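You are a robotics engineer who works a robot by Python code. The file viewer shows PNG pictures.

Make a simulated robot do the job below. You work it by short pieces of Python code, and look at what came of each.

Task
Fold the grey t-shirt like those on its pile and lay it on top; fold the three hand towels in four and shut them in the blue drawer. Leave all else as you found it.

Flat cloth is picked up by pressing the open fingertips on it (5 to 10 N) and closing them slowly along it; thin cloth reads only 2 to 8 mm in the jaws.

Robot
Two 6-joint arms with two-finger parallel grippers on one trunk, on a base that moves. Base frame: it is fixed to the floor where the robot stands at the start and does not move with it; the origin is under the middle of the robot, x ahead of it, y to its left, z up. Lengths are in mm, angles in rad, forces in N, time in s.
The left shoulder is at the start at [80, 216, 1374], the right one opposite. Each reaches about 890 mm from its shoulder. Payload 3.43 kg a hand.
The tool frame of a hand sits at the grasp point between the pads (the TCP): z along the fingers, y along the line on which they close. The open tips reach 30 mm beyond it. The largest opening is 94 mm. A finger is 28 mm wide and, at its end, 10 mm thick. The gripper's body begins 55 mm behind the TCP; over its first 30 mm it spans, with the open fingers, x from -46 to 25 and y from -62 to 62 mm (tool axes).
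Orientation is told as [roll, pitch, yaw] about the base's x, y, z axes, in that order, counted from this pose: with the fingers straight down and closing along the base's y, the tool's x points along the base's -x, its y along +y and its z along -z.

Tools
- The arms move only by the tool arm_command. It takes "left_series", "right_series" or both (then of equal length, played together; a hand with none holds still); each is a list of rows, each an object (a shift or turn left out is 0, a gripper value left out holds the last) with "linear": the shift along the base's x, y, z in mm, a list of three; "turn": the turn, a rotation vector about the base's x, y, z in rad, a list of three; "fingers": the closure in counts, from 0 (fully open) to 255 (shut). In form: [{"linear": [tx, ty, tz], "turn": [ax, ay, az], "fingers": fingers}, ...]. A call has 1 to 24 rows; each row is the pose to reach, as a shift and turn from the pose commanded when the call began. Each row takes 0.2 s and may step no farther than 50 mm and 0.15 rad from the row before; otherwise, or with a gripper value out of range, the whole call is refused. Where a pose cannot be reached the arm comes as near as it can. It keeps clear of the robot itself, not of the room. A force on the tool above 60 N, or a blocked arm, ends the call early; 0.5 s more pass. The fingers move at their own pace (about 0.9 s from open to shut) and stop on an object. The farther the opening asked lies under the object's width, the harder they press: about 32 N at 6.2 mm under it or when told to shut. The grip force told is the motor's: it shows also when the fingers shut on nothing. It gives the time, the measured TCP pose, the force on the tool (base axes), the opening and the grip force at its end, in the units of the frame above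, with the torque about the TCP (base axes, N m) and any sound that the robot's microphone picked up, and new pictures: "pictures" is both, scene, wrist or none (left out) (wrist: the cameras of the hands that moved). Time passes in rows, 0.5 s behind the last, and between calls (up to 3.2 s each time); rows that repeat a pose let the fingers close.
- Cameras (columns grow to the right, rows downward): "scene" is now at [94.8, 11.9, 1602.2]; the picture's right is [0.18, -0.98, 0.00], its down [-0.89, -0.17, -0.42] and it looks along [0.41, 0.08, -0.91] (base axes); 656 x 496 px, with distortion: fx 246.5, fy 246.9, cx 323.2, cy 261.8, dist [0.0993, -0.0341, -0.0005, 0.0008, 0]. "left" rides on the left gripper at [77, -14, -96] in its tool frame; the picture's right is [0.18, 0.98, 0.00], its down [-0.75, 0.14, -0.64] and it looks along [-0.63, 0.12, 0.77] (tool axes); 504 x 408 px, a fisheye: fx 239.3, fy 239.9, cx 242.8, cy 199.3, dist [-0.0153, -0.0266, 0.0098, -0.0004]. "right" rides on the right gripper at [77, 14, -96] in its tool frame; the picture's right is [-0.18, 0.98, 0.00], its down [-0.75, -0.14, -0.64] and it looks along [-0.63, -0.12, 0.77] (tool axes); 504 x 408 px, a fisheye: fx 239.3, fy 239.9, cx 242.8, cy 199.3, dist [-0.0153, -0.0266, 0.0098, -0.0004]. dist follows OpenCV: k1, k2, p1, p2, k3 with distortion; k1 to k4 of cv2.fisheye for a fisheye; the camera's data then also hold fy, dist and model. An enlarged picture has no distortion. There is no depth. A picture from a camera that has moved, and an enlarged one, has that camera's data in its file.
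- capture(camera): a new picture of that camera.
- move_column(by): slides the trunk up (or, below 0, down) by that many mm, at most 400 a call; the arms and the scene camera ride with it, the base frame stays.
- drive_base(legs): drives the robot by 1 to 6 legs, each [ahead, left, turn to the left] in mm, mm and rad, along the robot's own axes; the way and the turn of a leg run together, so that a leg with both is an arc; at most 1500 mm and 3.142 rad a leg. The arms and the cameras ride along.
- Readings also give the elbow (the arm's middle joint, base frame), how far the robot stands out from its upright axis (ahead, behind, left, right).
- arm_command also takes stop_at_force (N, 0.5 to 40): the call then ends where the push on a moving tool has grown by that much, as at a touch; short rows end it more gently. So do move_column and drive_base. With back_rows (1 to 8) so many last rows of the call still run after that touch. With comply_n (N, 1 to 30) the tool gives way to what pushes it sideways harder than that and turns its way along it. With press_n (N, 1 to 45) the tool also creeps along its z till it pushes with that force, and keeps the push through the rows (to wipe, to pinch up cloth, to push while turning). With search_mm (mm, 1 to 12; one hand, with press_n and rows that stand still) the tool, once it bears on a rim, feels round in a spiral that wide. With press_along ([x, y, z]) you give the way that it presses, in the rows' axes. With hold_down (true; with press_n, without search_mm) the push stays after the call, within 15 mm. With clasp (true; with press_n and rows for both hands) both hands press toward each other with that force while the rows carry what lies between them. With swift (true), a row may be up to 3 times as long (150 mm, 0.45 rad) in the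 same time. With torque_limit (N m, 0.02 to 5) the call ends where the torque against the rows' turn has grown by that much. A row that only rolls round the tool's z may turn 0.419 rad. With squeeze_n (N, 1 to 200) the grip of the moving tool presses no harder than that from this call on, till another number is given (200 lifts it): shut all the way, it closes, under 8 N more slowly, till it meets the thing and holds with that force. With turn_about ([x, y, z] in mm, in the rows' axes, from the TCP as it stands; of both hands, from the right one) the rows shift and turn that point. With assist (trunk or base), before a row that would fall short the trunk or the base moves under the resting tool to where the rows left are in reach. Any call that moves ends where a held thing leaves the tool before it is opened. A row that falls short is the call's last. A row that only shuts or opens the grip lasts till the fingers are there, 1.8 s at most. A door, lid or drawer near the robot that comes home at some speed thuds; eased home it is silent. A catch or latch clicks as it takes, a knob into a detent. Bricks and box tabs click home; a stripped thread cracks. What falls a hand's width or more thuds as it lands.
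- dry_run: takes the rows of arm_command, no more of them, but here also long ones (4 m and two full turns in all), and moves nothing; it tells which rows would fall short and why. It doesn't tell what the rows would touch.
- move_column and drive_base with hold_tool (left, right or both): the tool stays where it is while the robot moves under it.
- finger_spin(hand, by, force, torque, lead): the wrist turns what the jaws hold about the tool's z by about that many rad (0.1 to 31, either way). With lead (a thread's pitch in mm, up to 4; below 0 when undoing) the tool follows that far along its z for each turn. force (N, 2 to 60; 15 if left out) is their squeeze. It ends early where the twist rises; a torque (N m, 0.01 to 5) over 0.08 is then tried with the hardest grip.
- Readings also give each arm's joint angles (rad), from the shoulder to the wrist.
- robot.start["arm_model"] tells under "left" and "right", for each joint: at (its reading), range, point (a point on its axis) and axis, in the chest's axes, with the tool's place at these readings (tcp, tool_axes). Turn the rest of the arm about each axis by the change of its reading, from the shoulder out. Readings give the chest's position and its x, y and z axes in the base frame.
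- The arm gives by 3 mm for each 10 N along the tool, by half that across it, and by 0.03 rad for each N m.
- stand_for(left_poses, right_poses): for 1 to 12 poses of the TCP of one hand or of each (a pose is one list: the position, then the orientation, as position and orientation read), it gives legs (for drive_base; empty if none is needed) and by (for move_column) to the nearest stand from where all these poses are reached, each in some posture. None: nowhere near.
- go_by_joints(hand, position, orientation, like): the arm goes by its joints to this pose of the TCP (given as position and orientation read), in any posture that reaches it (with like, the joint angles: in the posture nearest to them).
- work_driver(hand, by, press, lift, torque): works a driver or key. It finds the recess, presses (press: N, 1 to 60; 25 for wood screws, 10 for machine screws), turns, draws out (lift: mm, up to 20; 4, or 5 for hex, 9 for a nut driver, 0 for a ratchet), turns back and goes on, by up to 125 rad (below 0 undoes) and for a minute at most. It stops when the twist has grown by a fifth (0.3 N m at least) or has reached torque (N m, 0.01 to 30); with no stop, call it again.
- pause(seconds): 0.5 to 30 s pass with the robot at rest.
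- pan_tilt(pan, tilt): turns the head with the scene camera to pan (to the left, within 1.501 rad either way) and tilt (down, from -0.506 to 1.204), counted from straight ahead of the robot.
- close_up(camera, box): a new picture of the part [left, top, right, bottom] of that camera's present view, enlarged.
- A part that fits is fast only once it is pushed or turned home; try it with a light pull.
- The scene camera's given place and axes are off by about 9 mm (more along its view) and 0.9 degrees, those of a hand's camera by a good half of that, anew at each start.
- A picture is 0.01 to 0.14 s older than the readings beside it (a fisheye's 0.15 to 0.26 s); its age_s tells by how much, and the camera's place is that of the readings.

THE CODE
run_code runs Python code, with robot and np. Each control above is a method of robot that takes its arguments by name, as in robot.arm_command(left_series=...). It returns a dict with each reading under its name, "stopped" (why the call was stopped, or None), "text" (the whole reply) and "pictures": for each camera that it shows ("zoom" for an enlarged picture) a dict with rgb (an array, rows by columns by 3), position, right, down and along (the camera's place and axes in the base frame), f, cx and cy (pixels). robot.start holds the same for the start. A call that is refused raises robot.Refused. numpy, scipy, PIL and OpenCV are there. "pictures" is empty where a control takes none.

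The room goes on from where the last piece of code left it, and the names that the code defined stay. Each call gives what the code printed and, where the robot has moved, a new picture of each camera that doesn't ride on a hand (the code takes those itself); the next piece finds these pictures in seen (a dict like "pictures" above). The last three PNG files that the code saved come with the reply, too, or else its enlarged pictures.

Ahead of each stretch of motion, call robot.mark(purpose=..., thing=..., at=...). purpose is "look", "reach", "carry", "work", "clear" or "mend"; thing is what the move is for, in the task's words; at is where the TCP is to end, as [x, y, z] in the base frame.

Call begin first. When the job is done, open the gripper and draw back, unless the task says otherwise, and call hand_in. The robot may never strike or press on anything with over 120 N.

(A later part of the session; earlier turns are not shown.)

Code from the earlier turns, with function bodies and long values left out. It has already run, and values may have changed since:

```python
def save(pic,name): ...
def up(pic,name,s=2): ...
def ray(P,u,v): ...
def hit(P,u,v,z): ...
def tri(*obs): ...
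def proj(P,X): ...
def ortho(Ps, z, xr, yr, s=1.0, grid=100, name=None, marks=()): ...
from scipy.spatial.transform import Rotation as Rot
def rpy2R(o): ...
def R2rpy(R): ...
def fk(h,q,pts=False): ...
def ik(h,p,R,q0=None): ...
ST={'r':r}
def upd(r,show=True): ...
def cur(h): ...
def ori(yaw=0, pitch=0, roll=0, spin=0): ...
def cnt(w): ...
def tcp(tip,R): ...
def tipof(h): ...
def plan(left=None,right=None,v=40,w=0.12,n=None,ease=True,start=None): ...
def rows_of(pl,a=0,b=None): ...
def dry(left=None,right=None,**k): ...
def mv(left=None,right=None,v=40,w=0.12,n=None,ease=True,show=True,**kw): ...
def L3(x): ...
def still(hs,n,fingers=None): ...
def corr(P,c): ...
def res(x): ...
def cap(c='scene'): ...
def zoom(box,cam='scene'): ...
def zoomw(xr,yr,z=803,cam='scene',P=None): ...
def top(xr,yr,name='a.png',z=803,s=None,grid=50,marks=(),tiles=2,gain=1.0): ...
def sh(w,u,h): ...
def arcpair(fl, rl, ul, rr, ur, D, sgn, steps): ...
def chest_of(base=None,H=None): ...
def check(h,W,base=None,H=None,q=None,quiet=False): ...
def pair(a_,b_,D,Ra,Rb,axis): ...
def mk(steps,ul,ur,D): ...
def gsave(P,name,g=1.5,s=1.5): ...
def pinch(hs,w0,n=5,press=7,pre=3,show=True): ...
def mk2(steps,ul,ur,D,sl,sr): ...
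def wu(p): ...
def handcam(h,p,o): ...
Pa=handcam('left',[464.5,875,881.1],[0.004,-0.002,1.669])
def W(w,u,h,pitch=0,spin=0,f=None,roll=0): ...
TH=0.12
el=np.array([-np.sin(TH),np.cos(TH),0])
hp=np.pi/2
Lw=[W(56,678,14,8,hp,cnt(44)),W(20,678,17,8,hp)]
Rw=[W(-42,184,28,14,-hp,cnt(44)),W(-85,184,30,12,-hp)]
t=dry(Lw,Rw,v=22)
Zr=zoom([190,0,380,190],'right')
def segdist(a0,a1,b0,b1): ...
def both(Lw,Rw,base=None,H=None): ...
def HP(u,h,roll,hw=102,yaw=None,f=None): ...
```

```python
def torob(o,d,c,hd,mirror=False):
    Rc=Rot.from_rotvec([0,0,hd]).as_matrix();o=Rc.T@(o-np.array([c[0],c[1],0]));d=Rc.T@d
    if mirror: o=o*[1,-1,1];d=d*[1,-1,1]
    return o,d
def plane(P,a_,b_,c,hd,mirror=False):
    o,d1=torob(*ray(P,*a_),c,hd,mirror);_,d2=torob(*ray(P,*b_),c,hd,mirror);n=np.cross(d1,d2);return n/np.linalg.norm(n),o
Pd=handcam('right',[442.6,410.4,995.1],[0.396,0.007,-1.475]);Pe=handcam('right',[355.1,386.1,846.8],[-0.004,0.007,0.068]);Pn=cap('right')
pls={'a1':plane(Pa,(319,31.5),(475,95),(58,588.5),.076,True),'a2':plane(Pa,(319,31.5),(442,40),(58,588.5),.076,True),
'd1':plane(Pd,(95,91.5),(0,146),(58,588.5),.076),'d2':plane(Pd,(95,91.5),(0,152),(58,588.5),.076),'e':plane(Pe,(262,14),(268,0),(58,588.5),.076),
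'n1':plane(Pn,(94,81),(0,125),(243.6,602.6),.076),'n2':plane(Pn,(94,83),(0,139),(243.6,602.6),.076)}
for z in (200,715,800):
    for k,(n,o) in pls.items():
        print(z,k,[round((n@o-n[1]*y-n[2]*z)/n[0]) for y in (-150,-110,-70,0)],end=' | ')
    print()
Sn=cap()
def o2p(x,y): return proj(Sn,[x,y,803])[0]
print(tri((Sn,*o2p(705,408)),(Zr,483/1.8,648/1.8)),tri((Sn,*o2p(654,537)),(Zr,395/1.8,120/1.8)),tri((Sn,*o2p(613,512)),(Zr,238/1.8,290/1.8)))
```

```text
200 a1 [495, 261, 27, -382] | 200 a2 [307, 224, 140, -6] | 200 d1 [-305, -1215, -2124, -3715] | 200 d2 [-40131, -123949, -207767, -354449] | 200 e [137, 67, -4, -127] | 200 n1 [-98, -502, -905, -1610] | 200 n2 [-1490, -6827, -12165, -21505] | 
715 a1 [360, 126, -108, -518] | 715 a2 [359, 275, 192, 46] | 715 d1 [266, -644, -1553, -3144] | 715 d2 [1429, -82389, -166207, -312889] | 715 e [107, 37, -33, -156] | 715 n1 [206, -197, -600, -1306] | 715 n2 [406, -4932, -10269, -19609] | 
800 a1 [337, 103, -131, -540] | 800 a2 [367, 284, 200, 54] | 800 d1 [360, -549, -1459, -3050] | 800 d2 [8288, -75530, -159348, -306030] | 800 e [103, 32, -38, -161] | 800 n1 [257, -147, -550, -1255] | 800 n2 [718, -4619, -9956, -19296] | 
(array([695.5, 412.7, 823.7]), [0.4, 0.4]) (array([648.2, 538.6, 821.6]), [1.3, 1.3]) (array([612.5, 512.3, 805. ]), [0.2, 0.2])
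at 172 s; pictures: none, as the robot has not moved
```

```python
def HP(u,h,pl=0,rr=0,hw=102,yaw=None,f=None,wc=0):
    yaw=TH if yaw is None else yaw
    Rl=ori(yaw,pl,0);Rr=ori(yaw,0,rr);return (tcp(sh(wc-hw,u,h),Rl),Rl,f),(tcp(sh(wc+hw,u,h),Rr),Rr,f)
for H_,hd,b1,b2 in [(1393,0.8,(205,580),(205,70)),(1430,0.8,(205,590),(205,80))]:
    print('heading',hd,H_)
    P_=[HP(665,60),HP(665,0),HP(650,90,8,5),HP(590,170,18,15)];both([p[0] for p in P_],[p[1] for p in P_],[*b1,hd],H_)
    P_=[HP(130,170,18,15),HP(105,90,8,10),HP(100,25,0,5)];both([p[0] for p in P_],[p[1] for p in P_],[*b2,hd],H_)
```

```text
heading 0.8 1393
err 0.0 0.0 [-0.55  0.18  1.67  0.   -1.85 -0.13] [-0.16  0.49  1.22 -0.   -1.71  0.84] gap 152 elb z 1044 1090
err 0.0 0.0 [-0.55  0.17  1.5   0.   -1.67 -0.13] [-0.16  0.5   1.   -0.   -1.51  0.84] gap 154 elb z 1043 1094
err 0.0 0.0 [-0.58  0.11  1.85  0.01 -1.83 -0.1 ] [-0.11  0.42  1.43  0.06 -1.78  0.81] gap 180 elb z 1037 1077
err 0.0 0.0 [-0.74  0.08  2.13 -0.02 -1.9   0.05] [ 0.05  0.3   1.84  0.23 -1.98  0.74] gap 194 elb z 1035 1058
err 0.0 0.0 [-0.62  0.23  1.93  0.02 -1.85 -0.05] [ 0.05  0.5   1.53  0.22 -1.86  0.71] gap 198 elb z 1049 1092
err 0.0 0.0 [-0.68  0.27  1.64  0.   -1.77 -0.  ] [ 0.05  0.44  1.38  0.14 -1.72  0.65] gap 169 elb z 1053 1081
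err 0.0 0.0 [-0.69  0.34  1.34  0.   -1.68  0.01] [ 0.03  0.46  1.15  0.07 -1.56  0.65] gap 141 elb z 1064 1085
heading 0.8 1430
err 0.0 0.0 [-0.57  0.17  1.58  0.   -1.74 -0.11] [-0.15  0.46  1.14 -0.   -1.61  0.83] gap 151 elb z 1079 1123
err 0.0 0.0 [-0.57  0.17  1.38  0.   -1.55 -0.11] [-0.15  0.51  0.88 -0.   -1.39  0.83] gap 156 elb z 1080 1131
err 0.0 0.0 [-0.6   0.08  1.77  0.01 -1.71 -0.07] [-0.1   0.38  1.36  0.06 -1.68  0.79] gap 180 elb z 1072 1108
err 0.0 0.0 [-0.77  0.03  2.06 -0.03 -1.78  0.08] [ 0.07  0.25  1.8   0.22 -1.88  0.7 ] gap 195 elb z 1069 1088
err 0.0 0.0 [-0.64  0.19  1.87  0.01 -1.74 -0.04] [ 0.06  0.45  1.49  0.22 -1.78  0.68] gap 199 elb z 1081 1120
err 0.0 0.0 [-0.7   0.25  1.56 -0.   -1.66  0.02] [ 0.07  0.41  1.31  0.14 -1.62  0.63] gap 168 elb z 1088 1112
err 0.0 0.0 [-0.71  0.35  1.22  0.   -1.56  0.03] [ 0.04  0.45  1.05  0.07 -1.45  0.63] gap 141 elb z 1102 1121
at 172 s; pictures: none, as the robot has not moved
```

```python
def leg_to(x,y,hd):
    c=np.array(ST['r']['chest position'][:2]);h0=ST['r']['robot x, y, heading'][2];dth=hd-h0
    d=np.array([x,y])-c;a_=-h0-dth/2;k=np.sinc(dth/2/np.pi)
    v=np.array([[np.cos(a_),-np.sin(a_)],[np.sin(a_),np.cos(a_)]])@d/k
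    return [float(round(v[0],1)),float(round(v[1],1)),float(round(dth,4))]
def before(e,base):
    # the pose to take now so that the hand is at pose e after driving to base
    c=np.array(ST['r']['chest position']);h0=ST['r']['robot x, y, heading'][2];Rz=Rot.from_rotvec([0,0,h0-base[2]]).as_matrix()
    p=Rz@(np.array(e[0])-[base[0],base[1],0])+[c[0],c[1],0]
    return (p,Rz@e[1])+tuple(e[2:])
P1=(205,580,0.8)
gl=np.array([510.6,883.5,832]);gr=np.array([711.6,918.5,832]);Rh=ori(0.175)
Lw=[before((gl+[0,0,62],Rh,cnt(48)),P1)];Rw=[before((gr+[0,0,62],Rh,cnt(48)),P1)]
print(Lw[0][0],Rw[0][0],leg_to(*P1))
t=dry(Lw,Rw,w=0.145)
if 'every row' in t:
    robot.mark(purpose='reach',thing='grey t-shirt, hem corners',at=L3(gl))
    mv(Lw,Rw,w=0.145)
    r=upd(robot.drive_base(legs=[leg_to(*P1)]))
    gsave(cap('left'),'b.png',g=1,s=2);gsave(cap('right'),'c.png',g=1,s=2)
    Ps=top((420,950),(180,1000),'a.png',gain=1.4,marks=[gl,gr])
```

```text
[673.578 627.545 894.   ] [847.343 520.626 894.   ] [-45.5, -4.2, 0.724]
17 rows: every row is in reach
t=176.5 stop=None base=[242.8, 600.5, 0.076] chest=[243.8, 602.5, 1392.6]
 left: p=[675.2, 627.7, 895.2] o=[0.0, -0.002, -0.541] F=[0.7, 0.9, 0.6] w=47.4 g=0.1 q=[-0.564, 0.182, 0.0, 1.686, 0.0, -1.866, -0.052]
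 right: p=[847.3, 520.2, 894.4] o=[0.0, -0.005, -0.546] F=[0.0, 1.0, 0.6] w=47.7 g=0.0 q=[-0.169, 0.489, 0.0, 1.229, -0.003, -1.714, 0.792]
 left joints allow a turn about the tool's z of: [2.793, -2.967]
 right joints allow a turn about the tool's z of: [2.094, -3.665]
t=179.2 stop=None base=[203.8, 578.6, 0.806] chest=[205.1, 580.6, 1392.6]
 left: p=[509.3, 887.3, 894.6] o=[0.0, -0.002, 0.189] F=[0.1, 1.7, -0.1] w=47.4 g=0.0 q=[-0.564, 0.182, 0.0, 1.684, 0.0, -1.864, -0.052]
 right: p=[709.8, 921.9, 894.7] o=[0.0, -0.005, 0.183] F=[0.3, -1.5, -0.8] w=47.7 g=0.1 q=[-0.169, 0.489, 0.0, 1.229, -0.003, -1.714, 0.792]
at 179 s; pictures: scene, b.png, c.png, a.png
```

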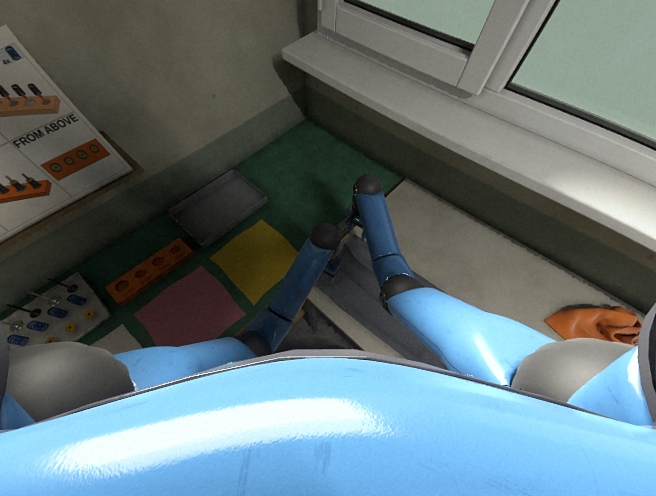

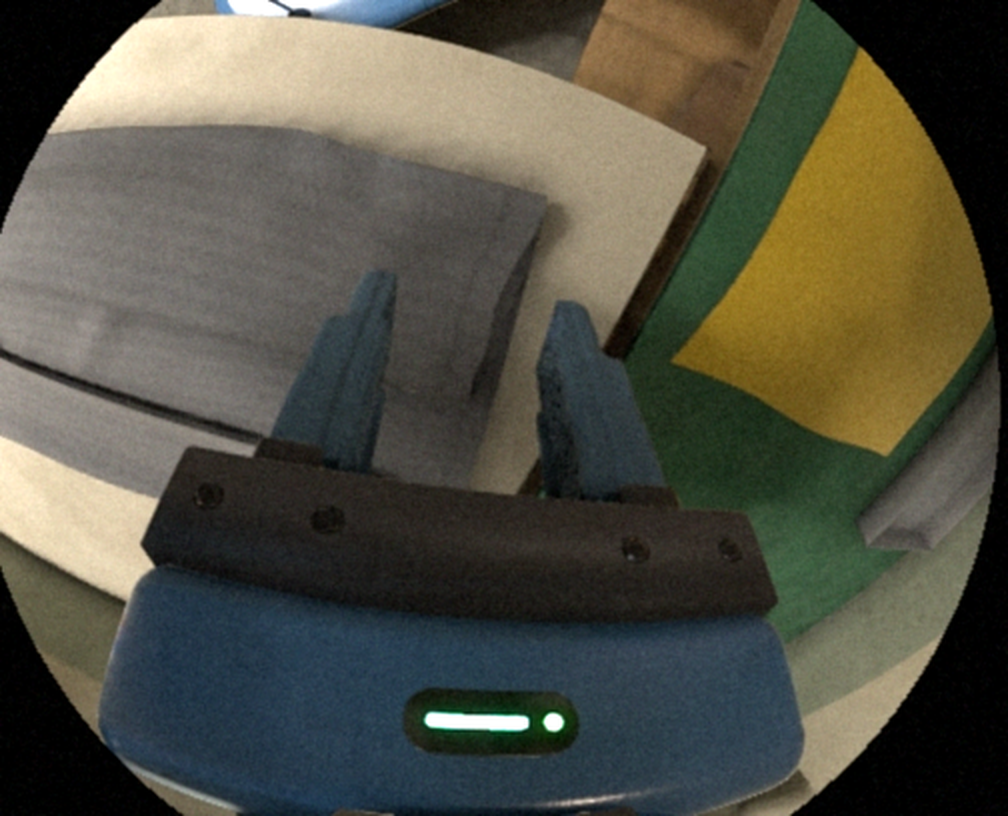

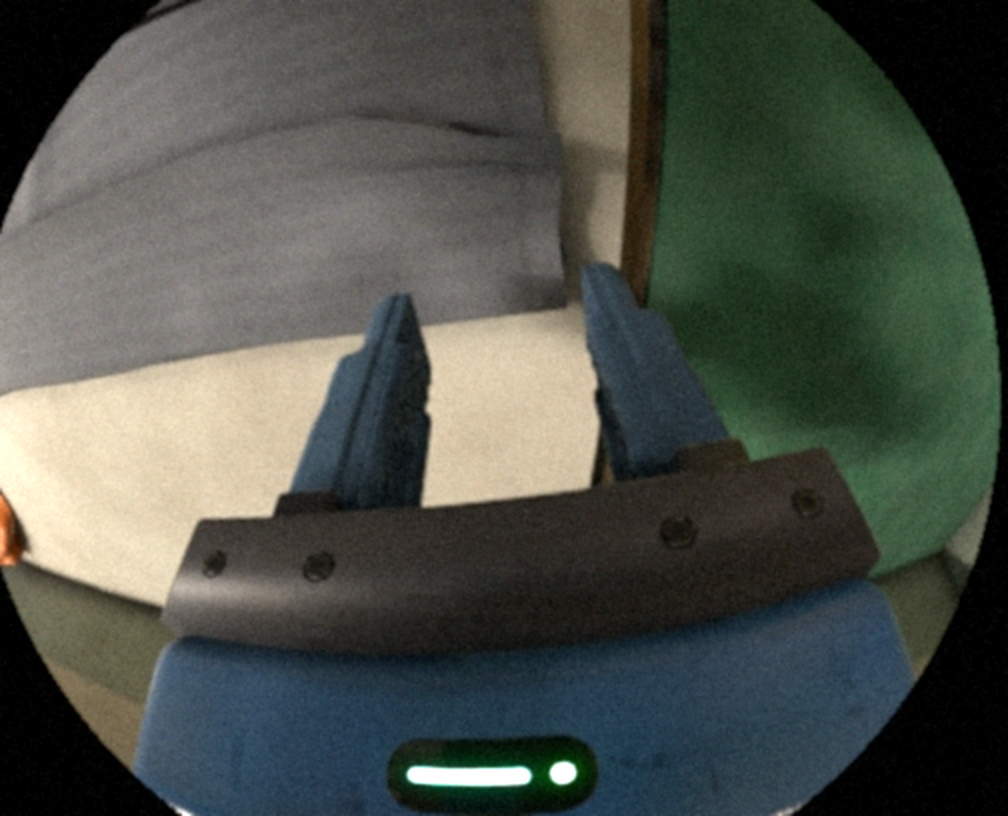

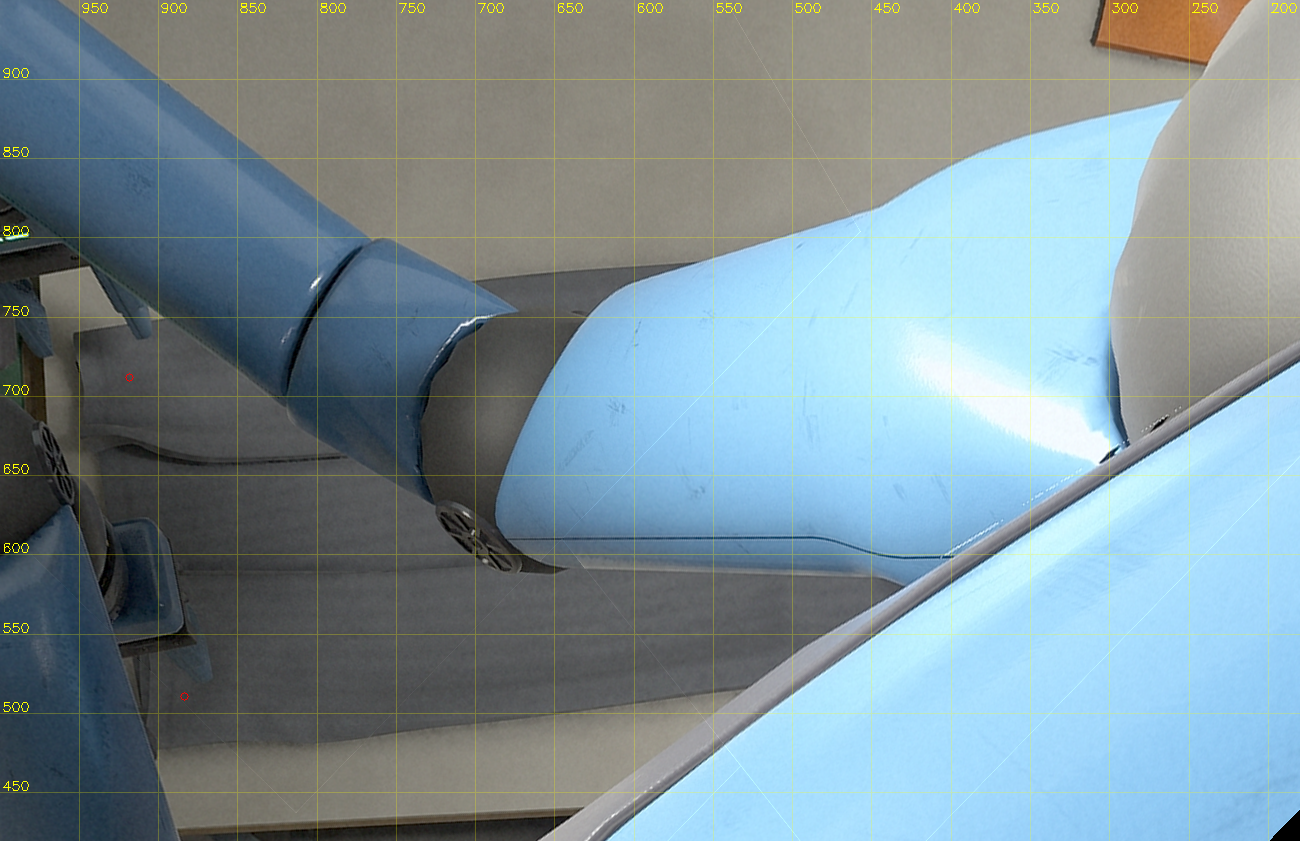

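```python
Lc=cap('left');Rc_=cap('right')
print(hit(Lc,547/2,195/2,806).round(1),hit(Lc,515/2,270/2,807).round(1),hit(Lc,527/2,280/2,803).round(1))
print(hit(Rc_,565/2,307/2,806).round(1),hit(Rc_,560/2,215/2,807).round(1))
gl=np.array([511,878.,839]);gr=np.array([711,917,839])
mv([(gl,Rh)],[(gr,Rh)],v=25,show=False)
robot.mark(purpose='work',thing='grey t-shirt, pinch the hem',at=L3(gl))
pinch(['left','right'],47.5,pre=4,press=8)
gsave(cap('left'),'b.png',g=1,s=2);gsave(cap('right'),'c.png',g=1,s=2)
```

```text
[473.2 904.6 806. ] [509.6 905.9 807. ] [513.7 913.8 803. ]
[737.  952.5 806. ] [694.5 946.7 807. ]
t=182.2 stop=None base=[203.8, 578.6, 0.806] chest=[204.7, 579.8, 1392.7]
 left: p=[510.2, 876.9, 835.1] o=[0.002, -0.004, 0.18] F=[0.7, 0.6, 6.4] w=47.4 g=0.1 q=[-0.588, 0.162, 0.0, 1.52, 0.0, -1.681, -0.038]
 right: p=[711.4, 917.0, 835.4] o=[0.002, -0.005, 0.175] F=[0.8, -0.3, 5.1] w=47.4 g=0.1 q=[-0.162, 0.492, 0.0, 1.035, -0.002, -1.524, 0.792]
 left_mean force: [0.79, -0.04, 3.24]
 right_mean force: [0.45, -0.44, 4.03]
 left joints allow a turn about the tool's z of: [2.967, -2.967]
 right joints allow a turn about the tool's z of: [2.094, -3.665]
t=185.3 stop=None base=[203.8, 578.6, 0.806] chest=[204.4, 579.4, 1392.7]
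 left: p=[510.7, 876.2, 834.6] o=[-0.003, -0.003, 0.176] F=[-0.4, 1.4, 10.6] w=3.6 g=32.1 q=[-0.588, 0.164, 0.0, 1.517, 0.005, -1.679, -0.042]
 right: p=[711.8, 917.5, 836.1] o=[0.005, -0.004, 0.173] F=[1.9, -1.5, 7.4] w=7.8 g=21.7 q=[-0.161, 0.496, 0.0, 1.031, 0.002, -1.522, 0.794]
 left_mean force: [0.38, 0.29, 7.61]
 right_mean force: [0.68, -1.04, 8.32]
 left joints allow a turn about the tool's z of: [2.967, -2.967]
 right joints allow a turn about the tool's z of: [2.094, -3.665]
at 185 s; pictures: scene, b.png, c.png
```

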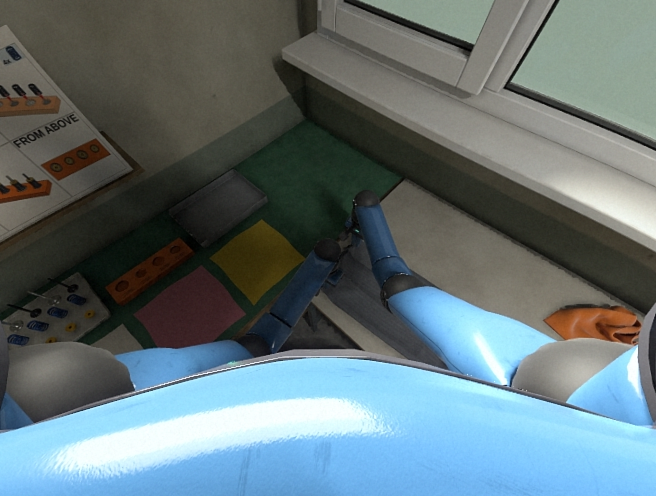

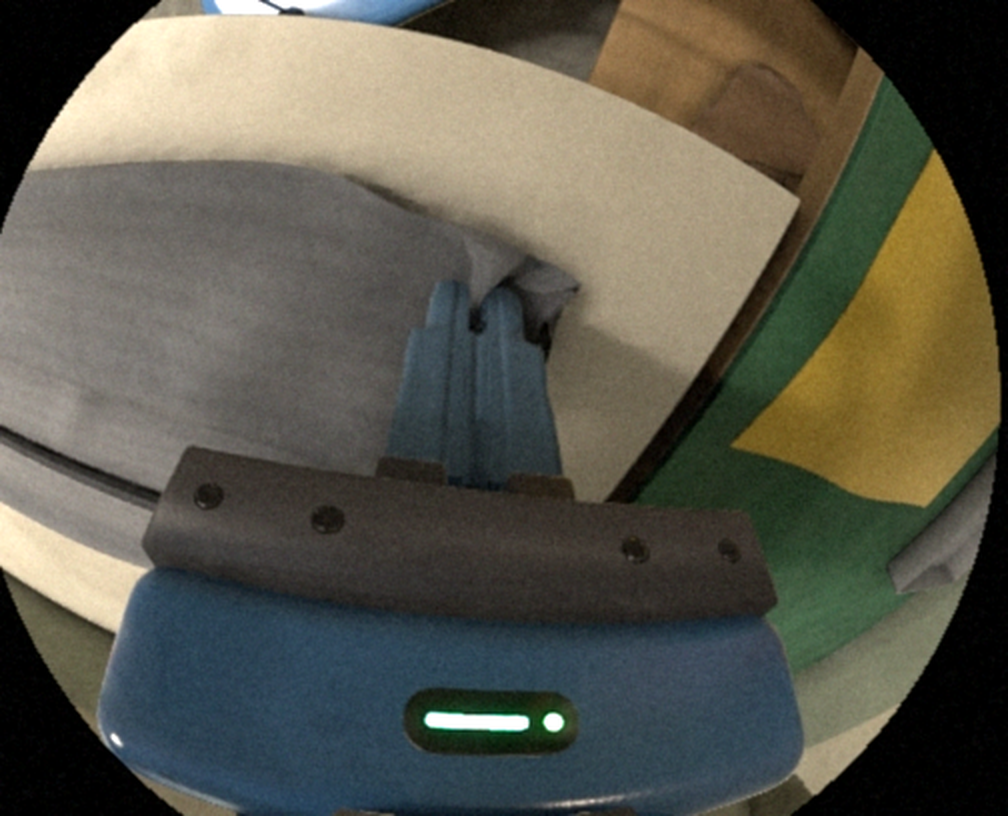

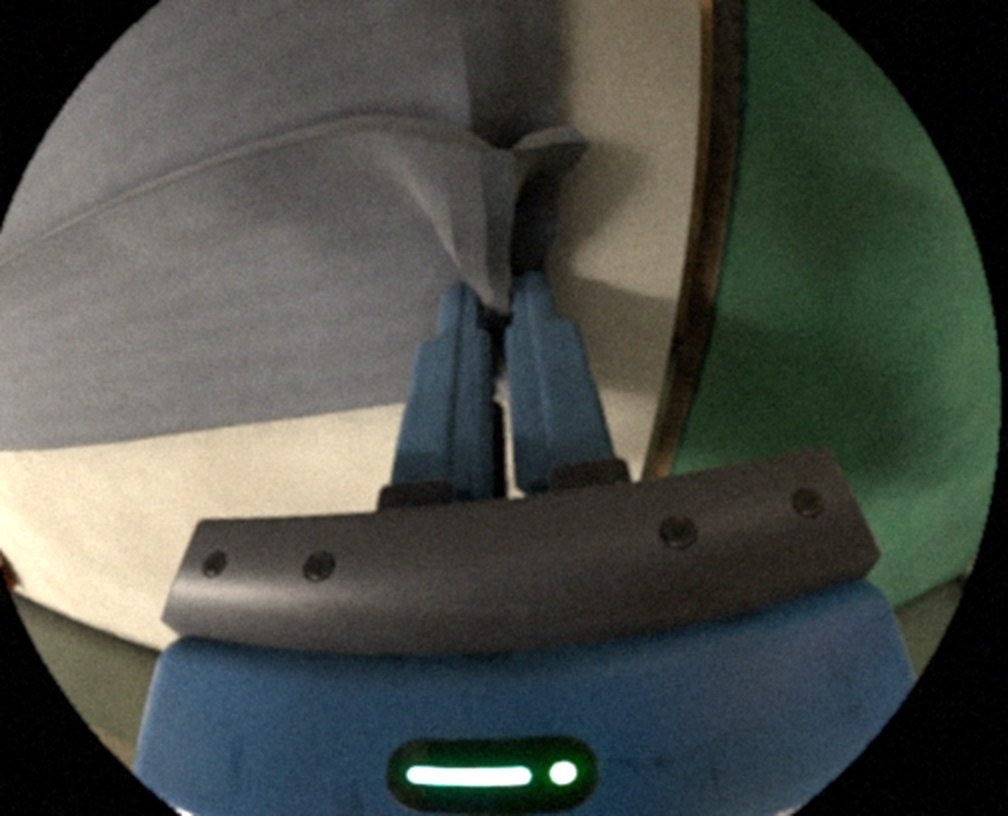

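```python
gsave(zoom([170,80,330,220],'left'),'a.png',g=1,s=1.8)
gsave(zoom([310,215,380,310]),'b.png',g=1.3)
gsave(zoom([150,0,350,130],'right'),'c.png',g=1,s=1.8)
```

```text
at 185 s; pictures: a.png, b.png, c.png
```

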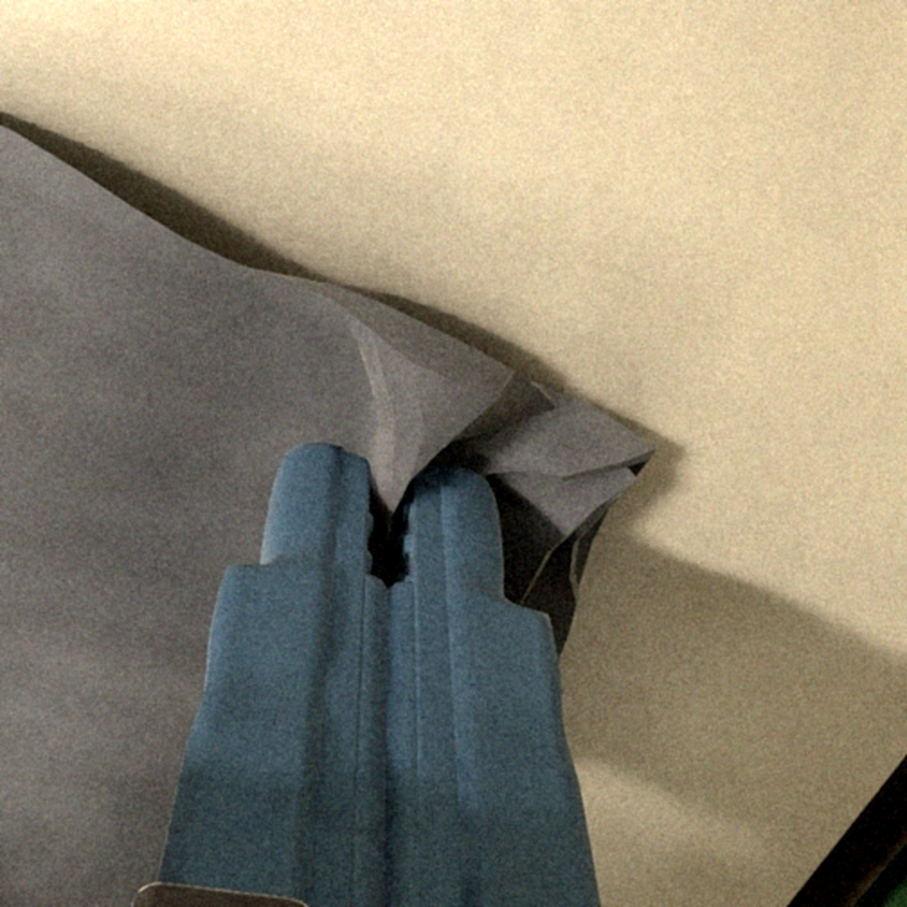

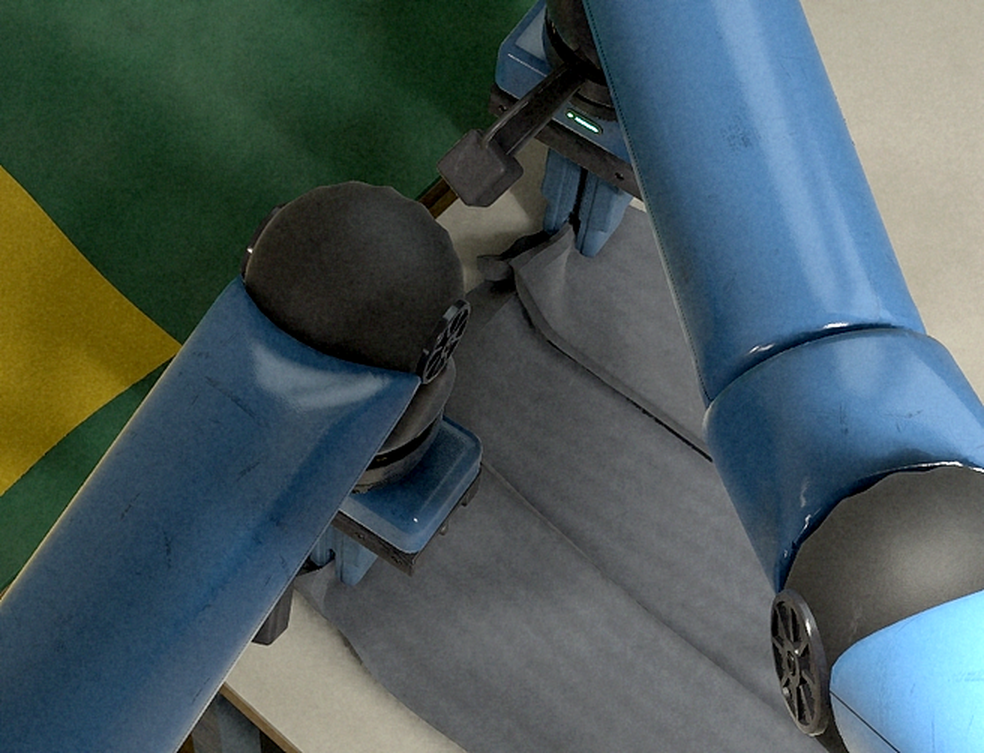

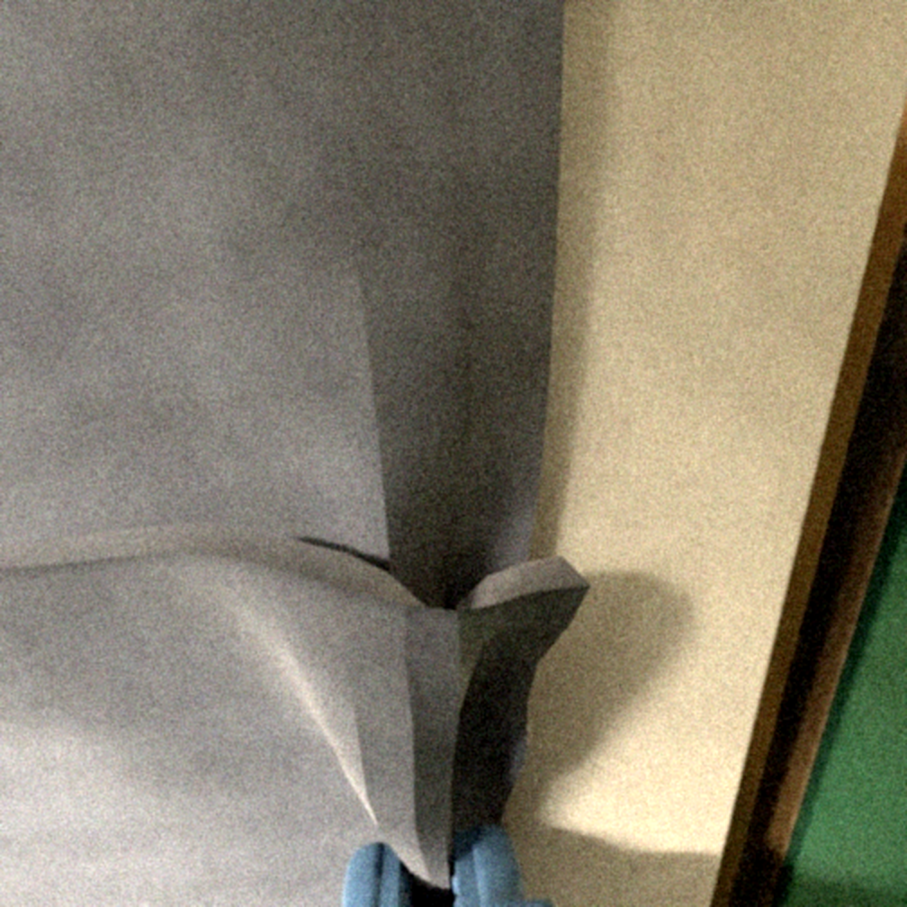

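```python
print(wu(tipof('left')),wu(tipof('right')))
def HL(w,u,h,p=0,yaw=0.15,roll=0): R=ori(yaw,p,roll);return (tcp(sh(w,u,h),R),R)
Lw=[HL(-104,632,55,3,.17),HL(-104,590,120,9,.15),HL(-104,540,165,14,.12)]
Rw=[HL(100,645,60,0,.17,3),HL(100,598,130,0,.15,10),HL(100,542,178,0,.12,18)]
t=dry(Lw,Rw,v=30)
if 'every row' in t:
    robot.mark(purpose='work',thing='grey t-shirt, fold the hem up to the shoulders',at=L3(sh(-104,100,40)))
    mv(Lw,Rw,v=30)
    gsave(cap('left'),'b.png',g=1,s=2);gsave(cap('right'),'c.png',g=1,s=2);gsave(zoom([290,190,480,370]),'a.png',g=1.2)
```

```text
[-104.1  650.3    2.6] [100.5 667.4   4.1]
9 rows: every row is in reach
t=188.2 stop=None base=[203.8, 578.6, 0.806] chest=[205.7, 580.5, 1392.6]
 left: p=[516.5, 765.8, 992.3] o=[-0.002, -0.237, 0.124] F=[0.1, 1.1, 1.3] w=3.3 g=31.8 q=[-0.881, 0.131, 0.0, 2.058, -0.049, -1.955, 0.175]
 right: p=[726.9, 783.4, 1003.2] o=[0.312, 0.002, 0.126] F=[-0.4, 0.3, -0.5] w=7.5 g=19.9 q=[0.176, 0.213, 0.0, 1.969, 0.304, -2.012, 0.658]
 left joints allow a turn about the tool's z of: [3.142, -2.793]
 right joints allow a turn about the tool's z of: [2.269, -3.665]
at 188 s; pictures: scene, b.png, c.png, a.png
```

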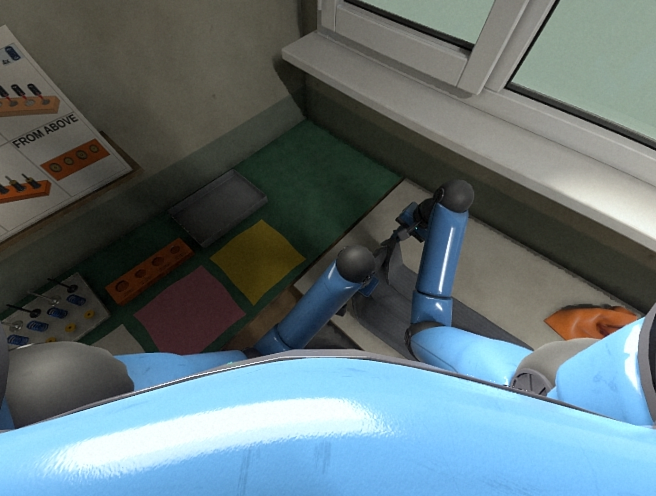

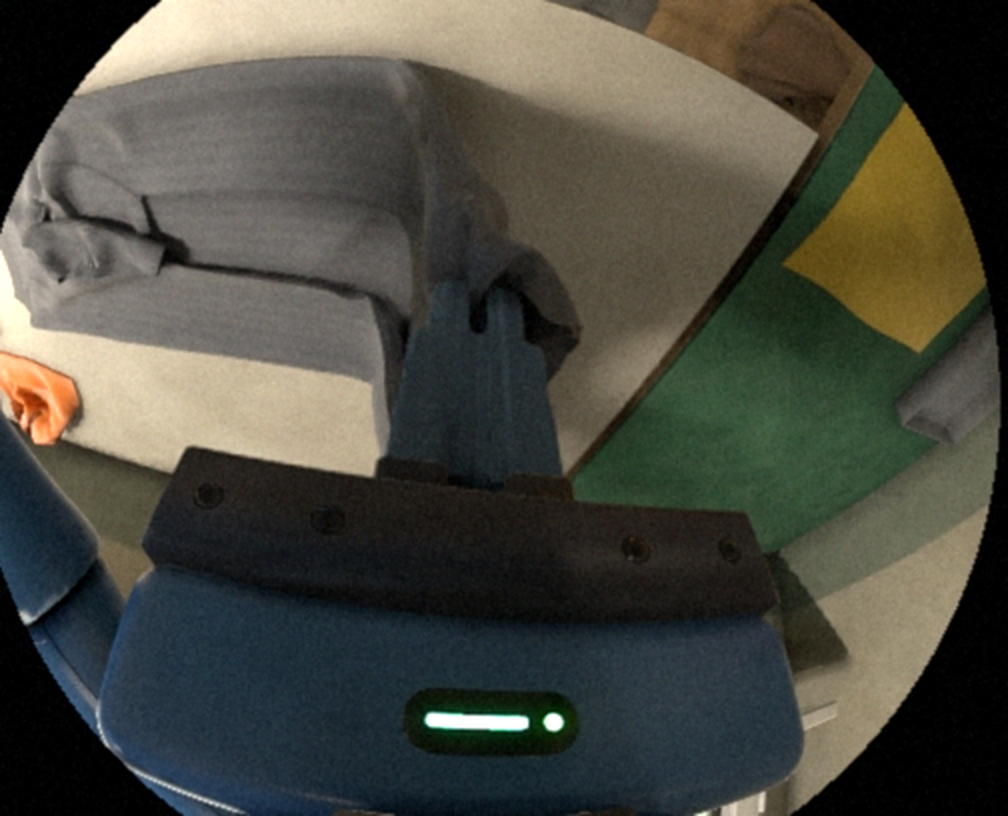

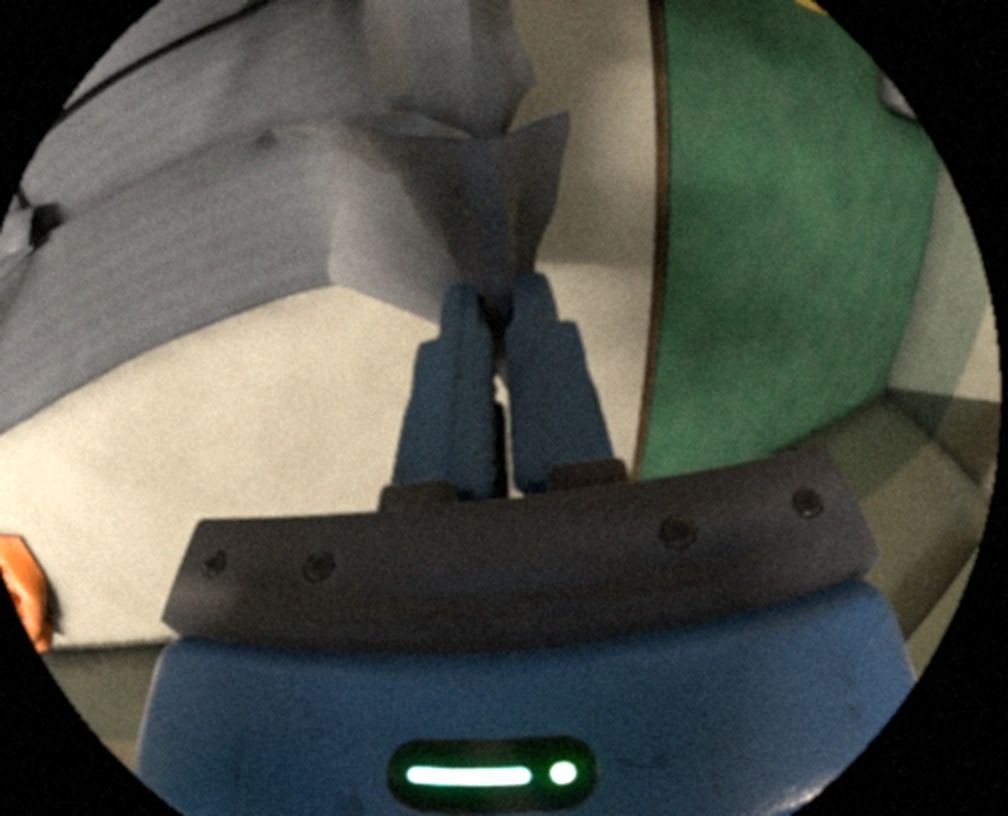

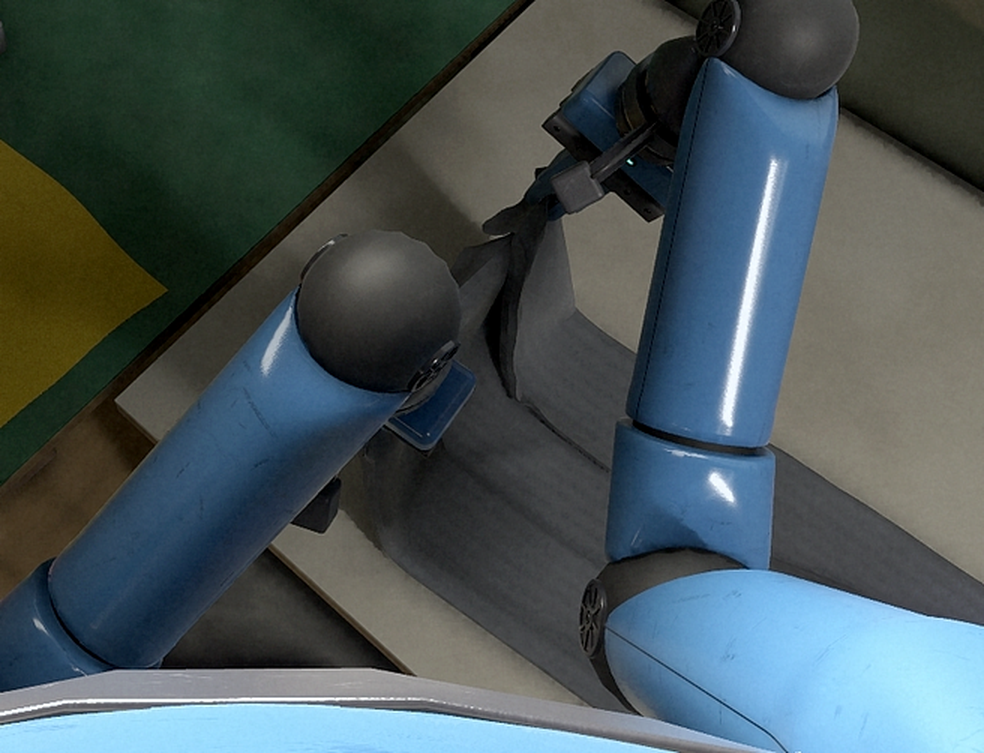

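```python
upd(robot.drive_base(legs=[leg_to(152,490,0.806)],hold_tool='both'))
print(wu(tipof('left')),wu(tipof('right')))
c=np.array(ST['r']['chest position']);tg=c-385*el
r=upd(robot.drive_base(legs=[leg_to(tg[0],tg[1],ST['r']['robot x, y, heading'][2])]))
print(wu(tipof('left')),wu(tipof('right')))
Lc=cap('left');Rc_=cap('right')
gsave(Lc,'b.png',g=1,s=2);gsave(Rc_,'c.png',g=1,s=2);gsave(zoom([240,170,480,370]),'a.png',g=1.2)
```

```text
t=191.3 stop=None base=[154.1, 490.8, 0.804] chest=[152.5, 490.8, 1392.6]
 left: p=[516.5, 766.7, 991.9] o=[0.002, -0.243, 0.115] F=[-1.2, 1.7, -0.9] w=3.3 g=31.6 q=[-0.656, 0.269, 0.0, 1.866, 0.007, -1.89, -0.031]
 right: p=[727.5, 783.7, 1003.3] o=[0.312, 0.004, 0.126] F=[-0.5, 0.7, -0.7] w=7.5 g=19.3 q=[0.093, 0.461, 0.0, 1.593, 0.272, -1.868, 0.691]
[-104.3  541.   160.8] [ 99.8 541.8 172.7]
t=194.6 stop=None base=[193.7, 104.8, 0.804] chest=[196.2, 109.5, 1392.6]
 left: p=[560.8, 384.5, 991.9] o=[0.002, -0.243, 0.113] F=[0.0, 1.1, 0.5] w=3.3 g=32.1 q=[-0.656, 0.269, 0.0, 1.866, 0.007, -1.89, -0.031]
 right: p=[771.7, 401.1, 1003.3] o=[0.311, 0.002, 0.124] F=[-0.4, -0.5, -1.5] w=7.5 g=19.7 q=[0.093, 0.459, 0.0, 1.593, 0.272, -1.868, 0.691]
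[-106.1  156.2  160.8] [ 98.  156.6 172.7]
at 195 s; pictures: scene, b.png, c.png, a.png
```

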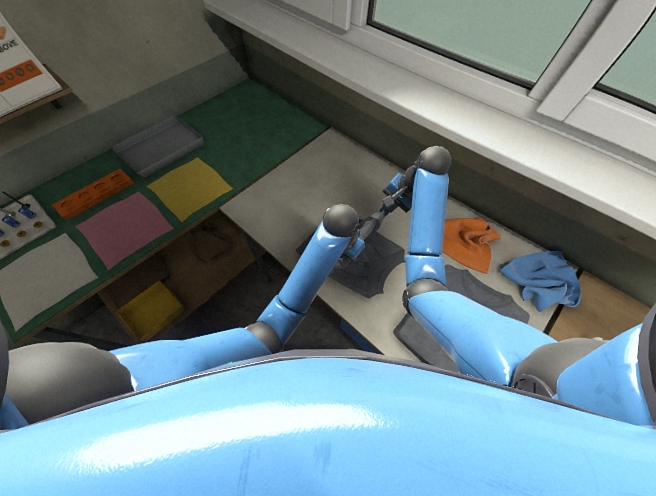

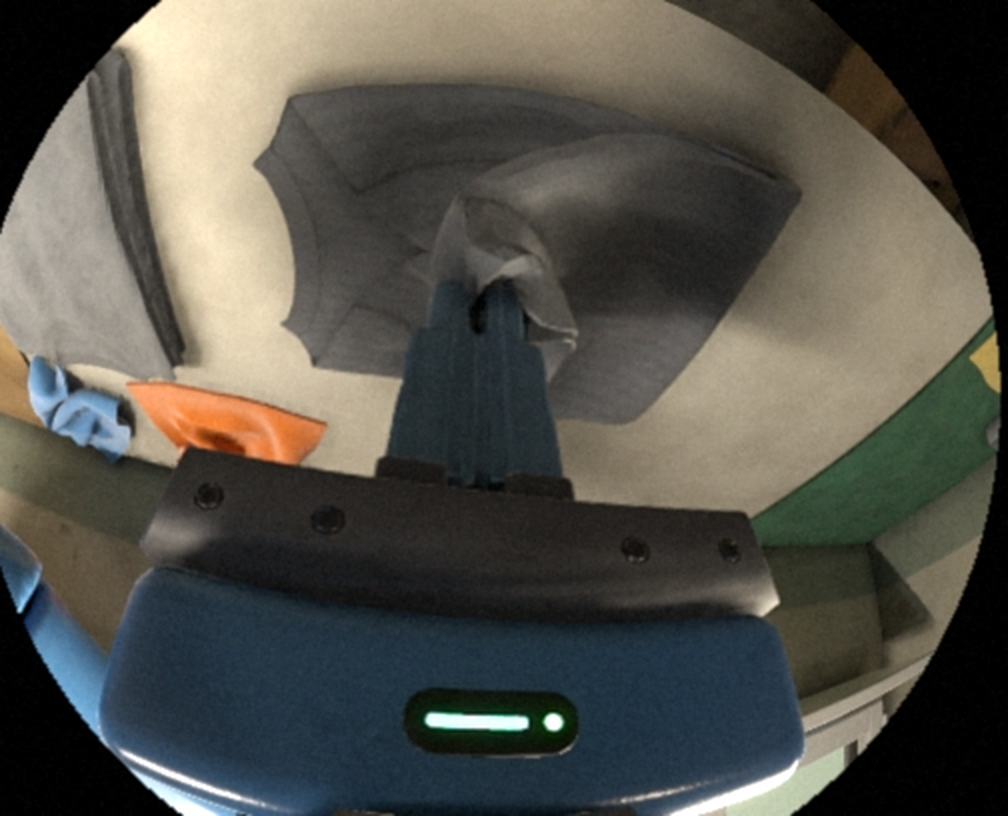

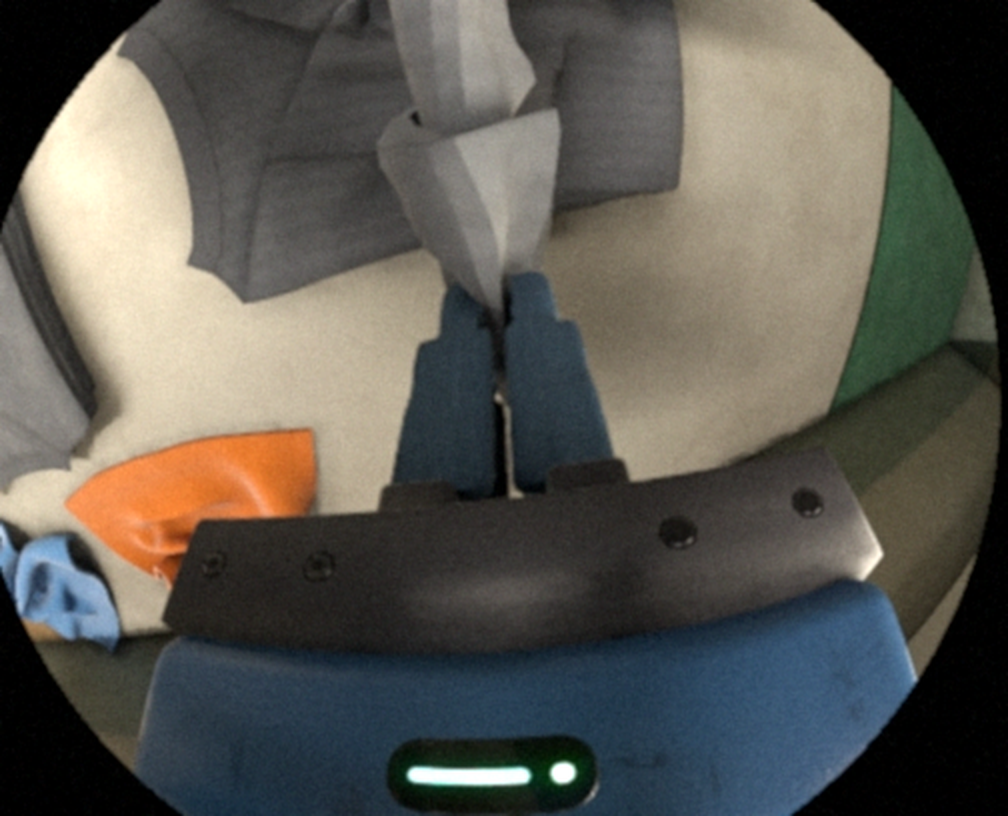

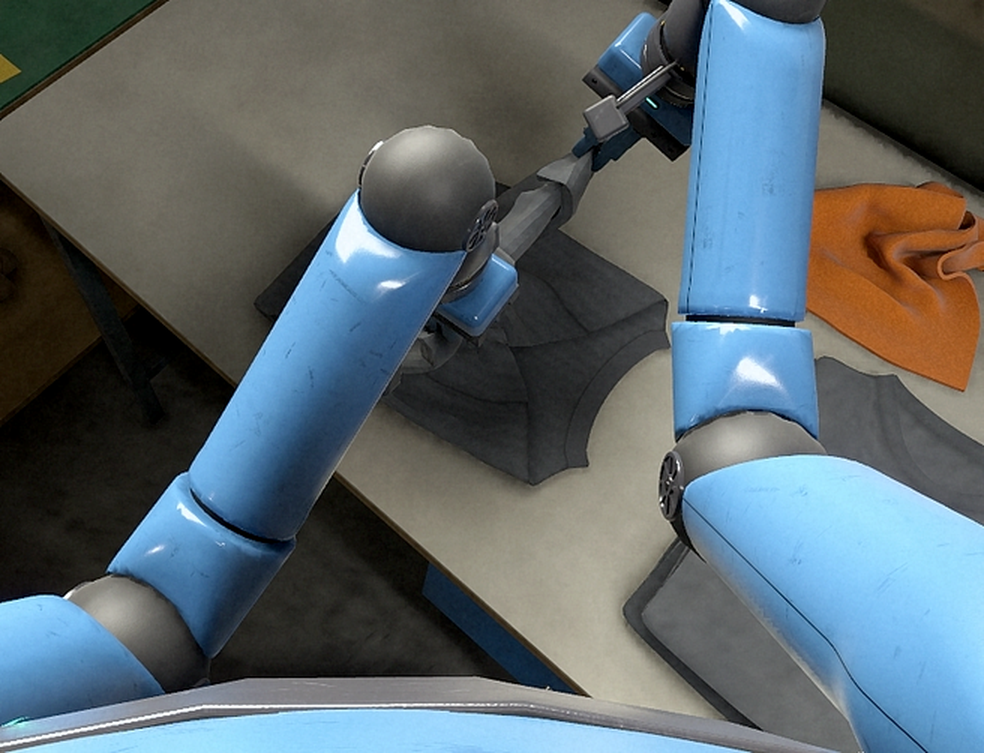

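```python
for nm,P,u,v,z in [('sh near',Lc,290,97,806),('neck near',Lc,253,163,804),('neck far',Lc,282,324,804),('sh far',Lc,313,365,806),('fold near',Lc,801,192,810),('fold far',Lc,632,422,810),('mid near',Lc,450,84,808),
    ('R neck far',Rc_,188,263,804),('R sh far',Rc_,245,301,806),('R fold far',Rc_,678,188,810),('R neck near',Rc_,117,53,804)]:
    p=hit(P,u/2,v/2,z);print(nm,p.round(),wu(p))
```

```text
sh near [568. 262. 806.] [-120.5   34.     4. ]
neck near [620. 239. 804.] [-71.9   4.6   2. ]
neck far [773. 262. 804.] [82.3  9.1  2. ]
sh far [818. 292. 806.] [130.8  33.4   4. ]
fold near [513. 585. 810.] [-136.8  361.4    8. ]
fold far [796. 607. 810.] [146.5 348.8   8. ]
mid near [542. 353. 808.] [-135.8  127.6    6. ]
R neck far [775. 262. 804.] [84.7  9.3  2. ]
R sh far [810. 293. 806.] [123.5  35.7   4. ]
R fold far [776. 606. 810.] [127.2 349.9   8. ]
R neck near [623. 242. 804.] [-68.6   7.2   2. ]
at 195 s; pictures: none, as the robot has not moved
```

```python
X,e=tri((Lc,636/2,418/2),(Rc_,678/2,188/2));print(X,e,wu(X))
Z=zoom([240,170,480,370]);X,e=tri((Lc,801/2,192/2),(Z,255/1.5,303/1.5));print(X,e,wu(X))
P_=[(HL(-106,215,205,20,.12),HL(98,235,225,0,.12,32)),(HL(-106,260,215,22,.12),HL(98,285,240,0,.12,38))]
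both([p[0] for p in P_],[p[1] for p in P_])
gsave(zoom([230,20,430,230],'left'),'a.png',g=1,s=1.8)
```

```text
[773.3 595.8 821.8] [0.0, 0.0] [122.9 340.5  19.8]
[509.7 571.4 826.2] [0.2, 0.2] [-141.7  347.9   24.2]
err 0.0 0.0 [-0.51  0.28  1.99  0.06 -1.92 -0.14] [ 0.05  0.53  1.57  0.45 -1.73  0.79] gap 234 elb z 1054 1098
err 0.0 0.0 [-0.39  0.29  1.99  0.11 -1.91 -0.23] [ 0.    0.57  1.49  0.5  -1.6   0.82] gap 240 elb z 1057 1109
at 195 s; pictures: a.png
```

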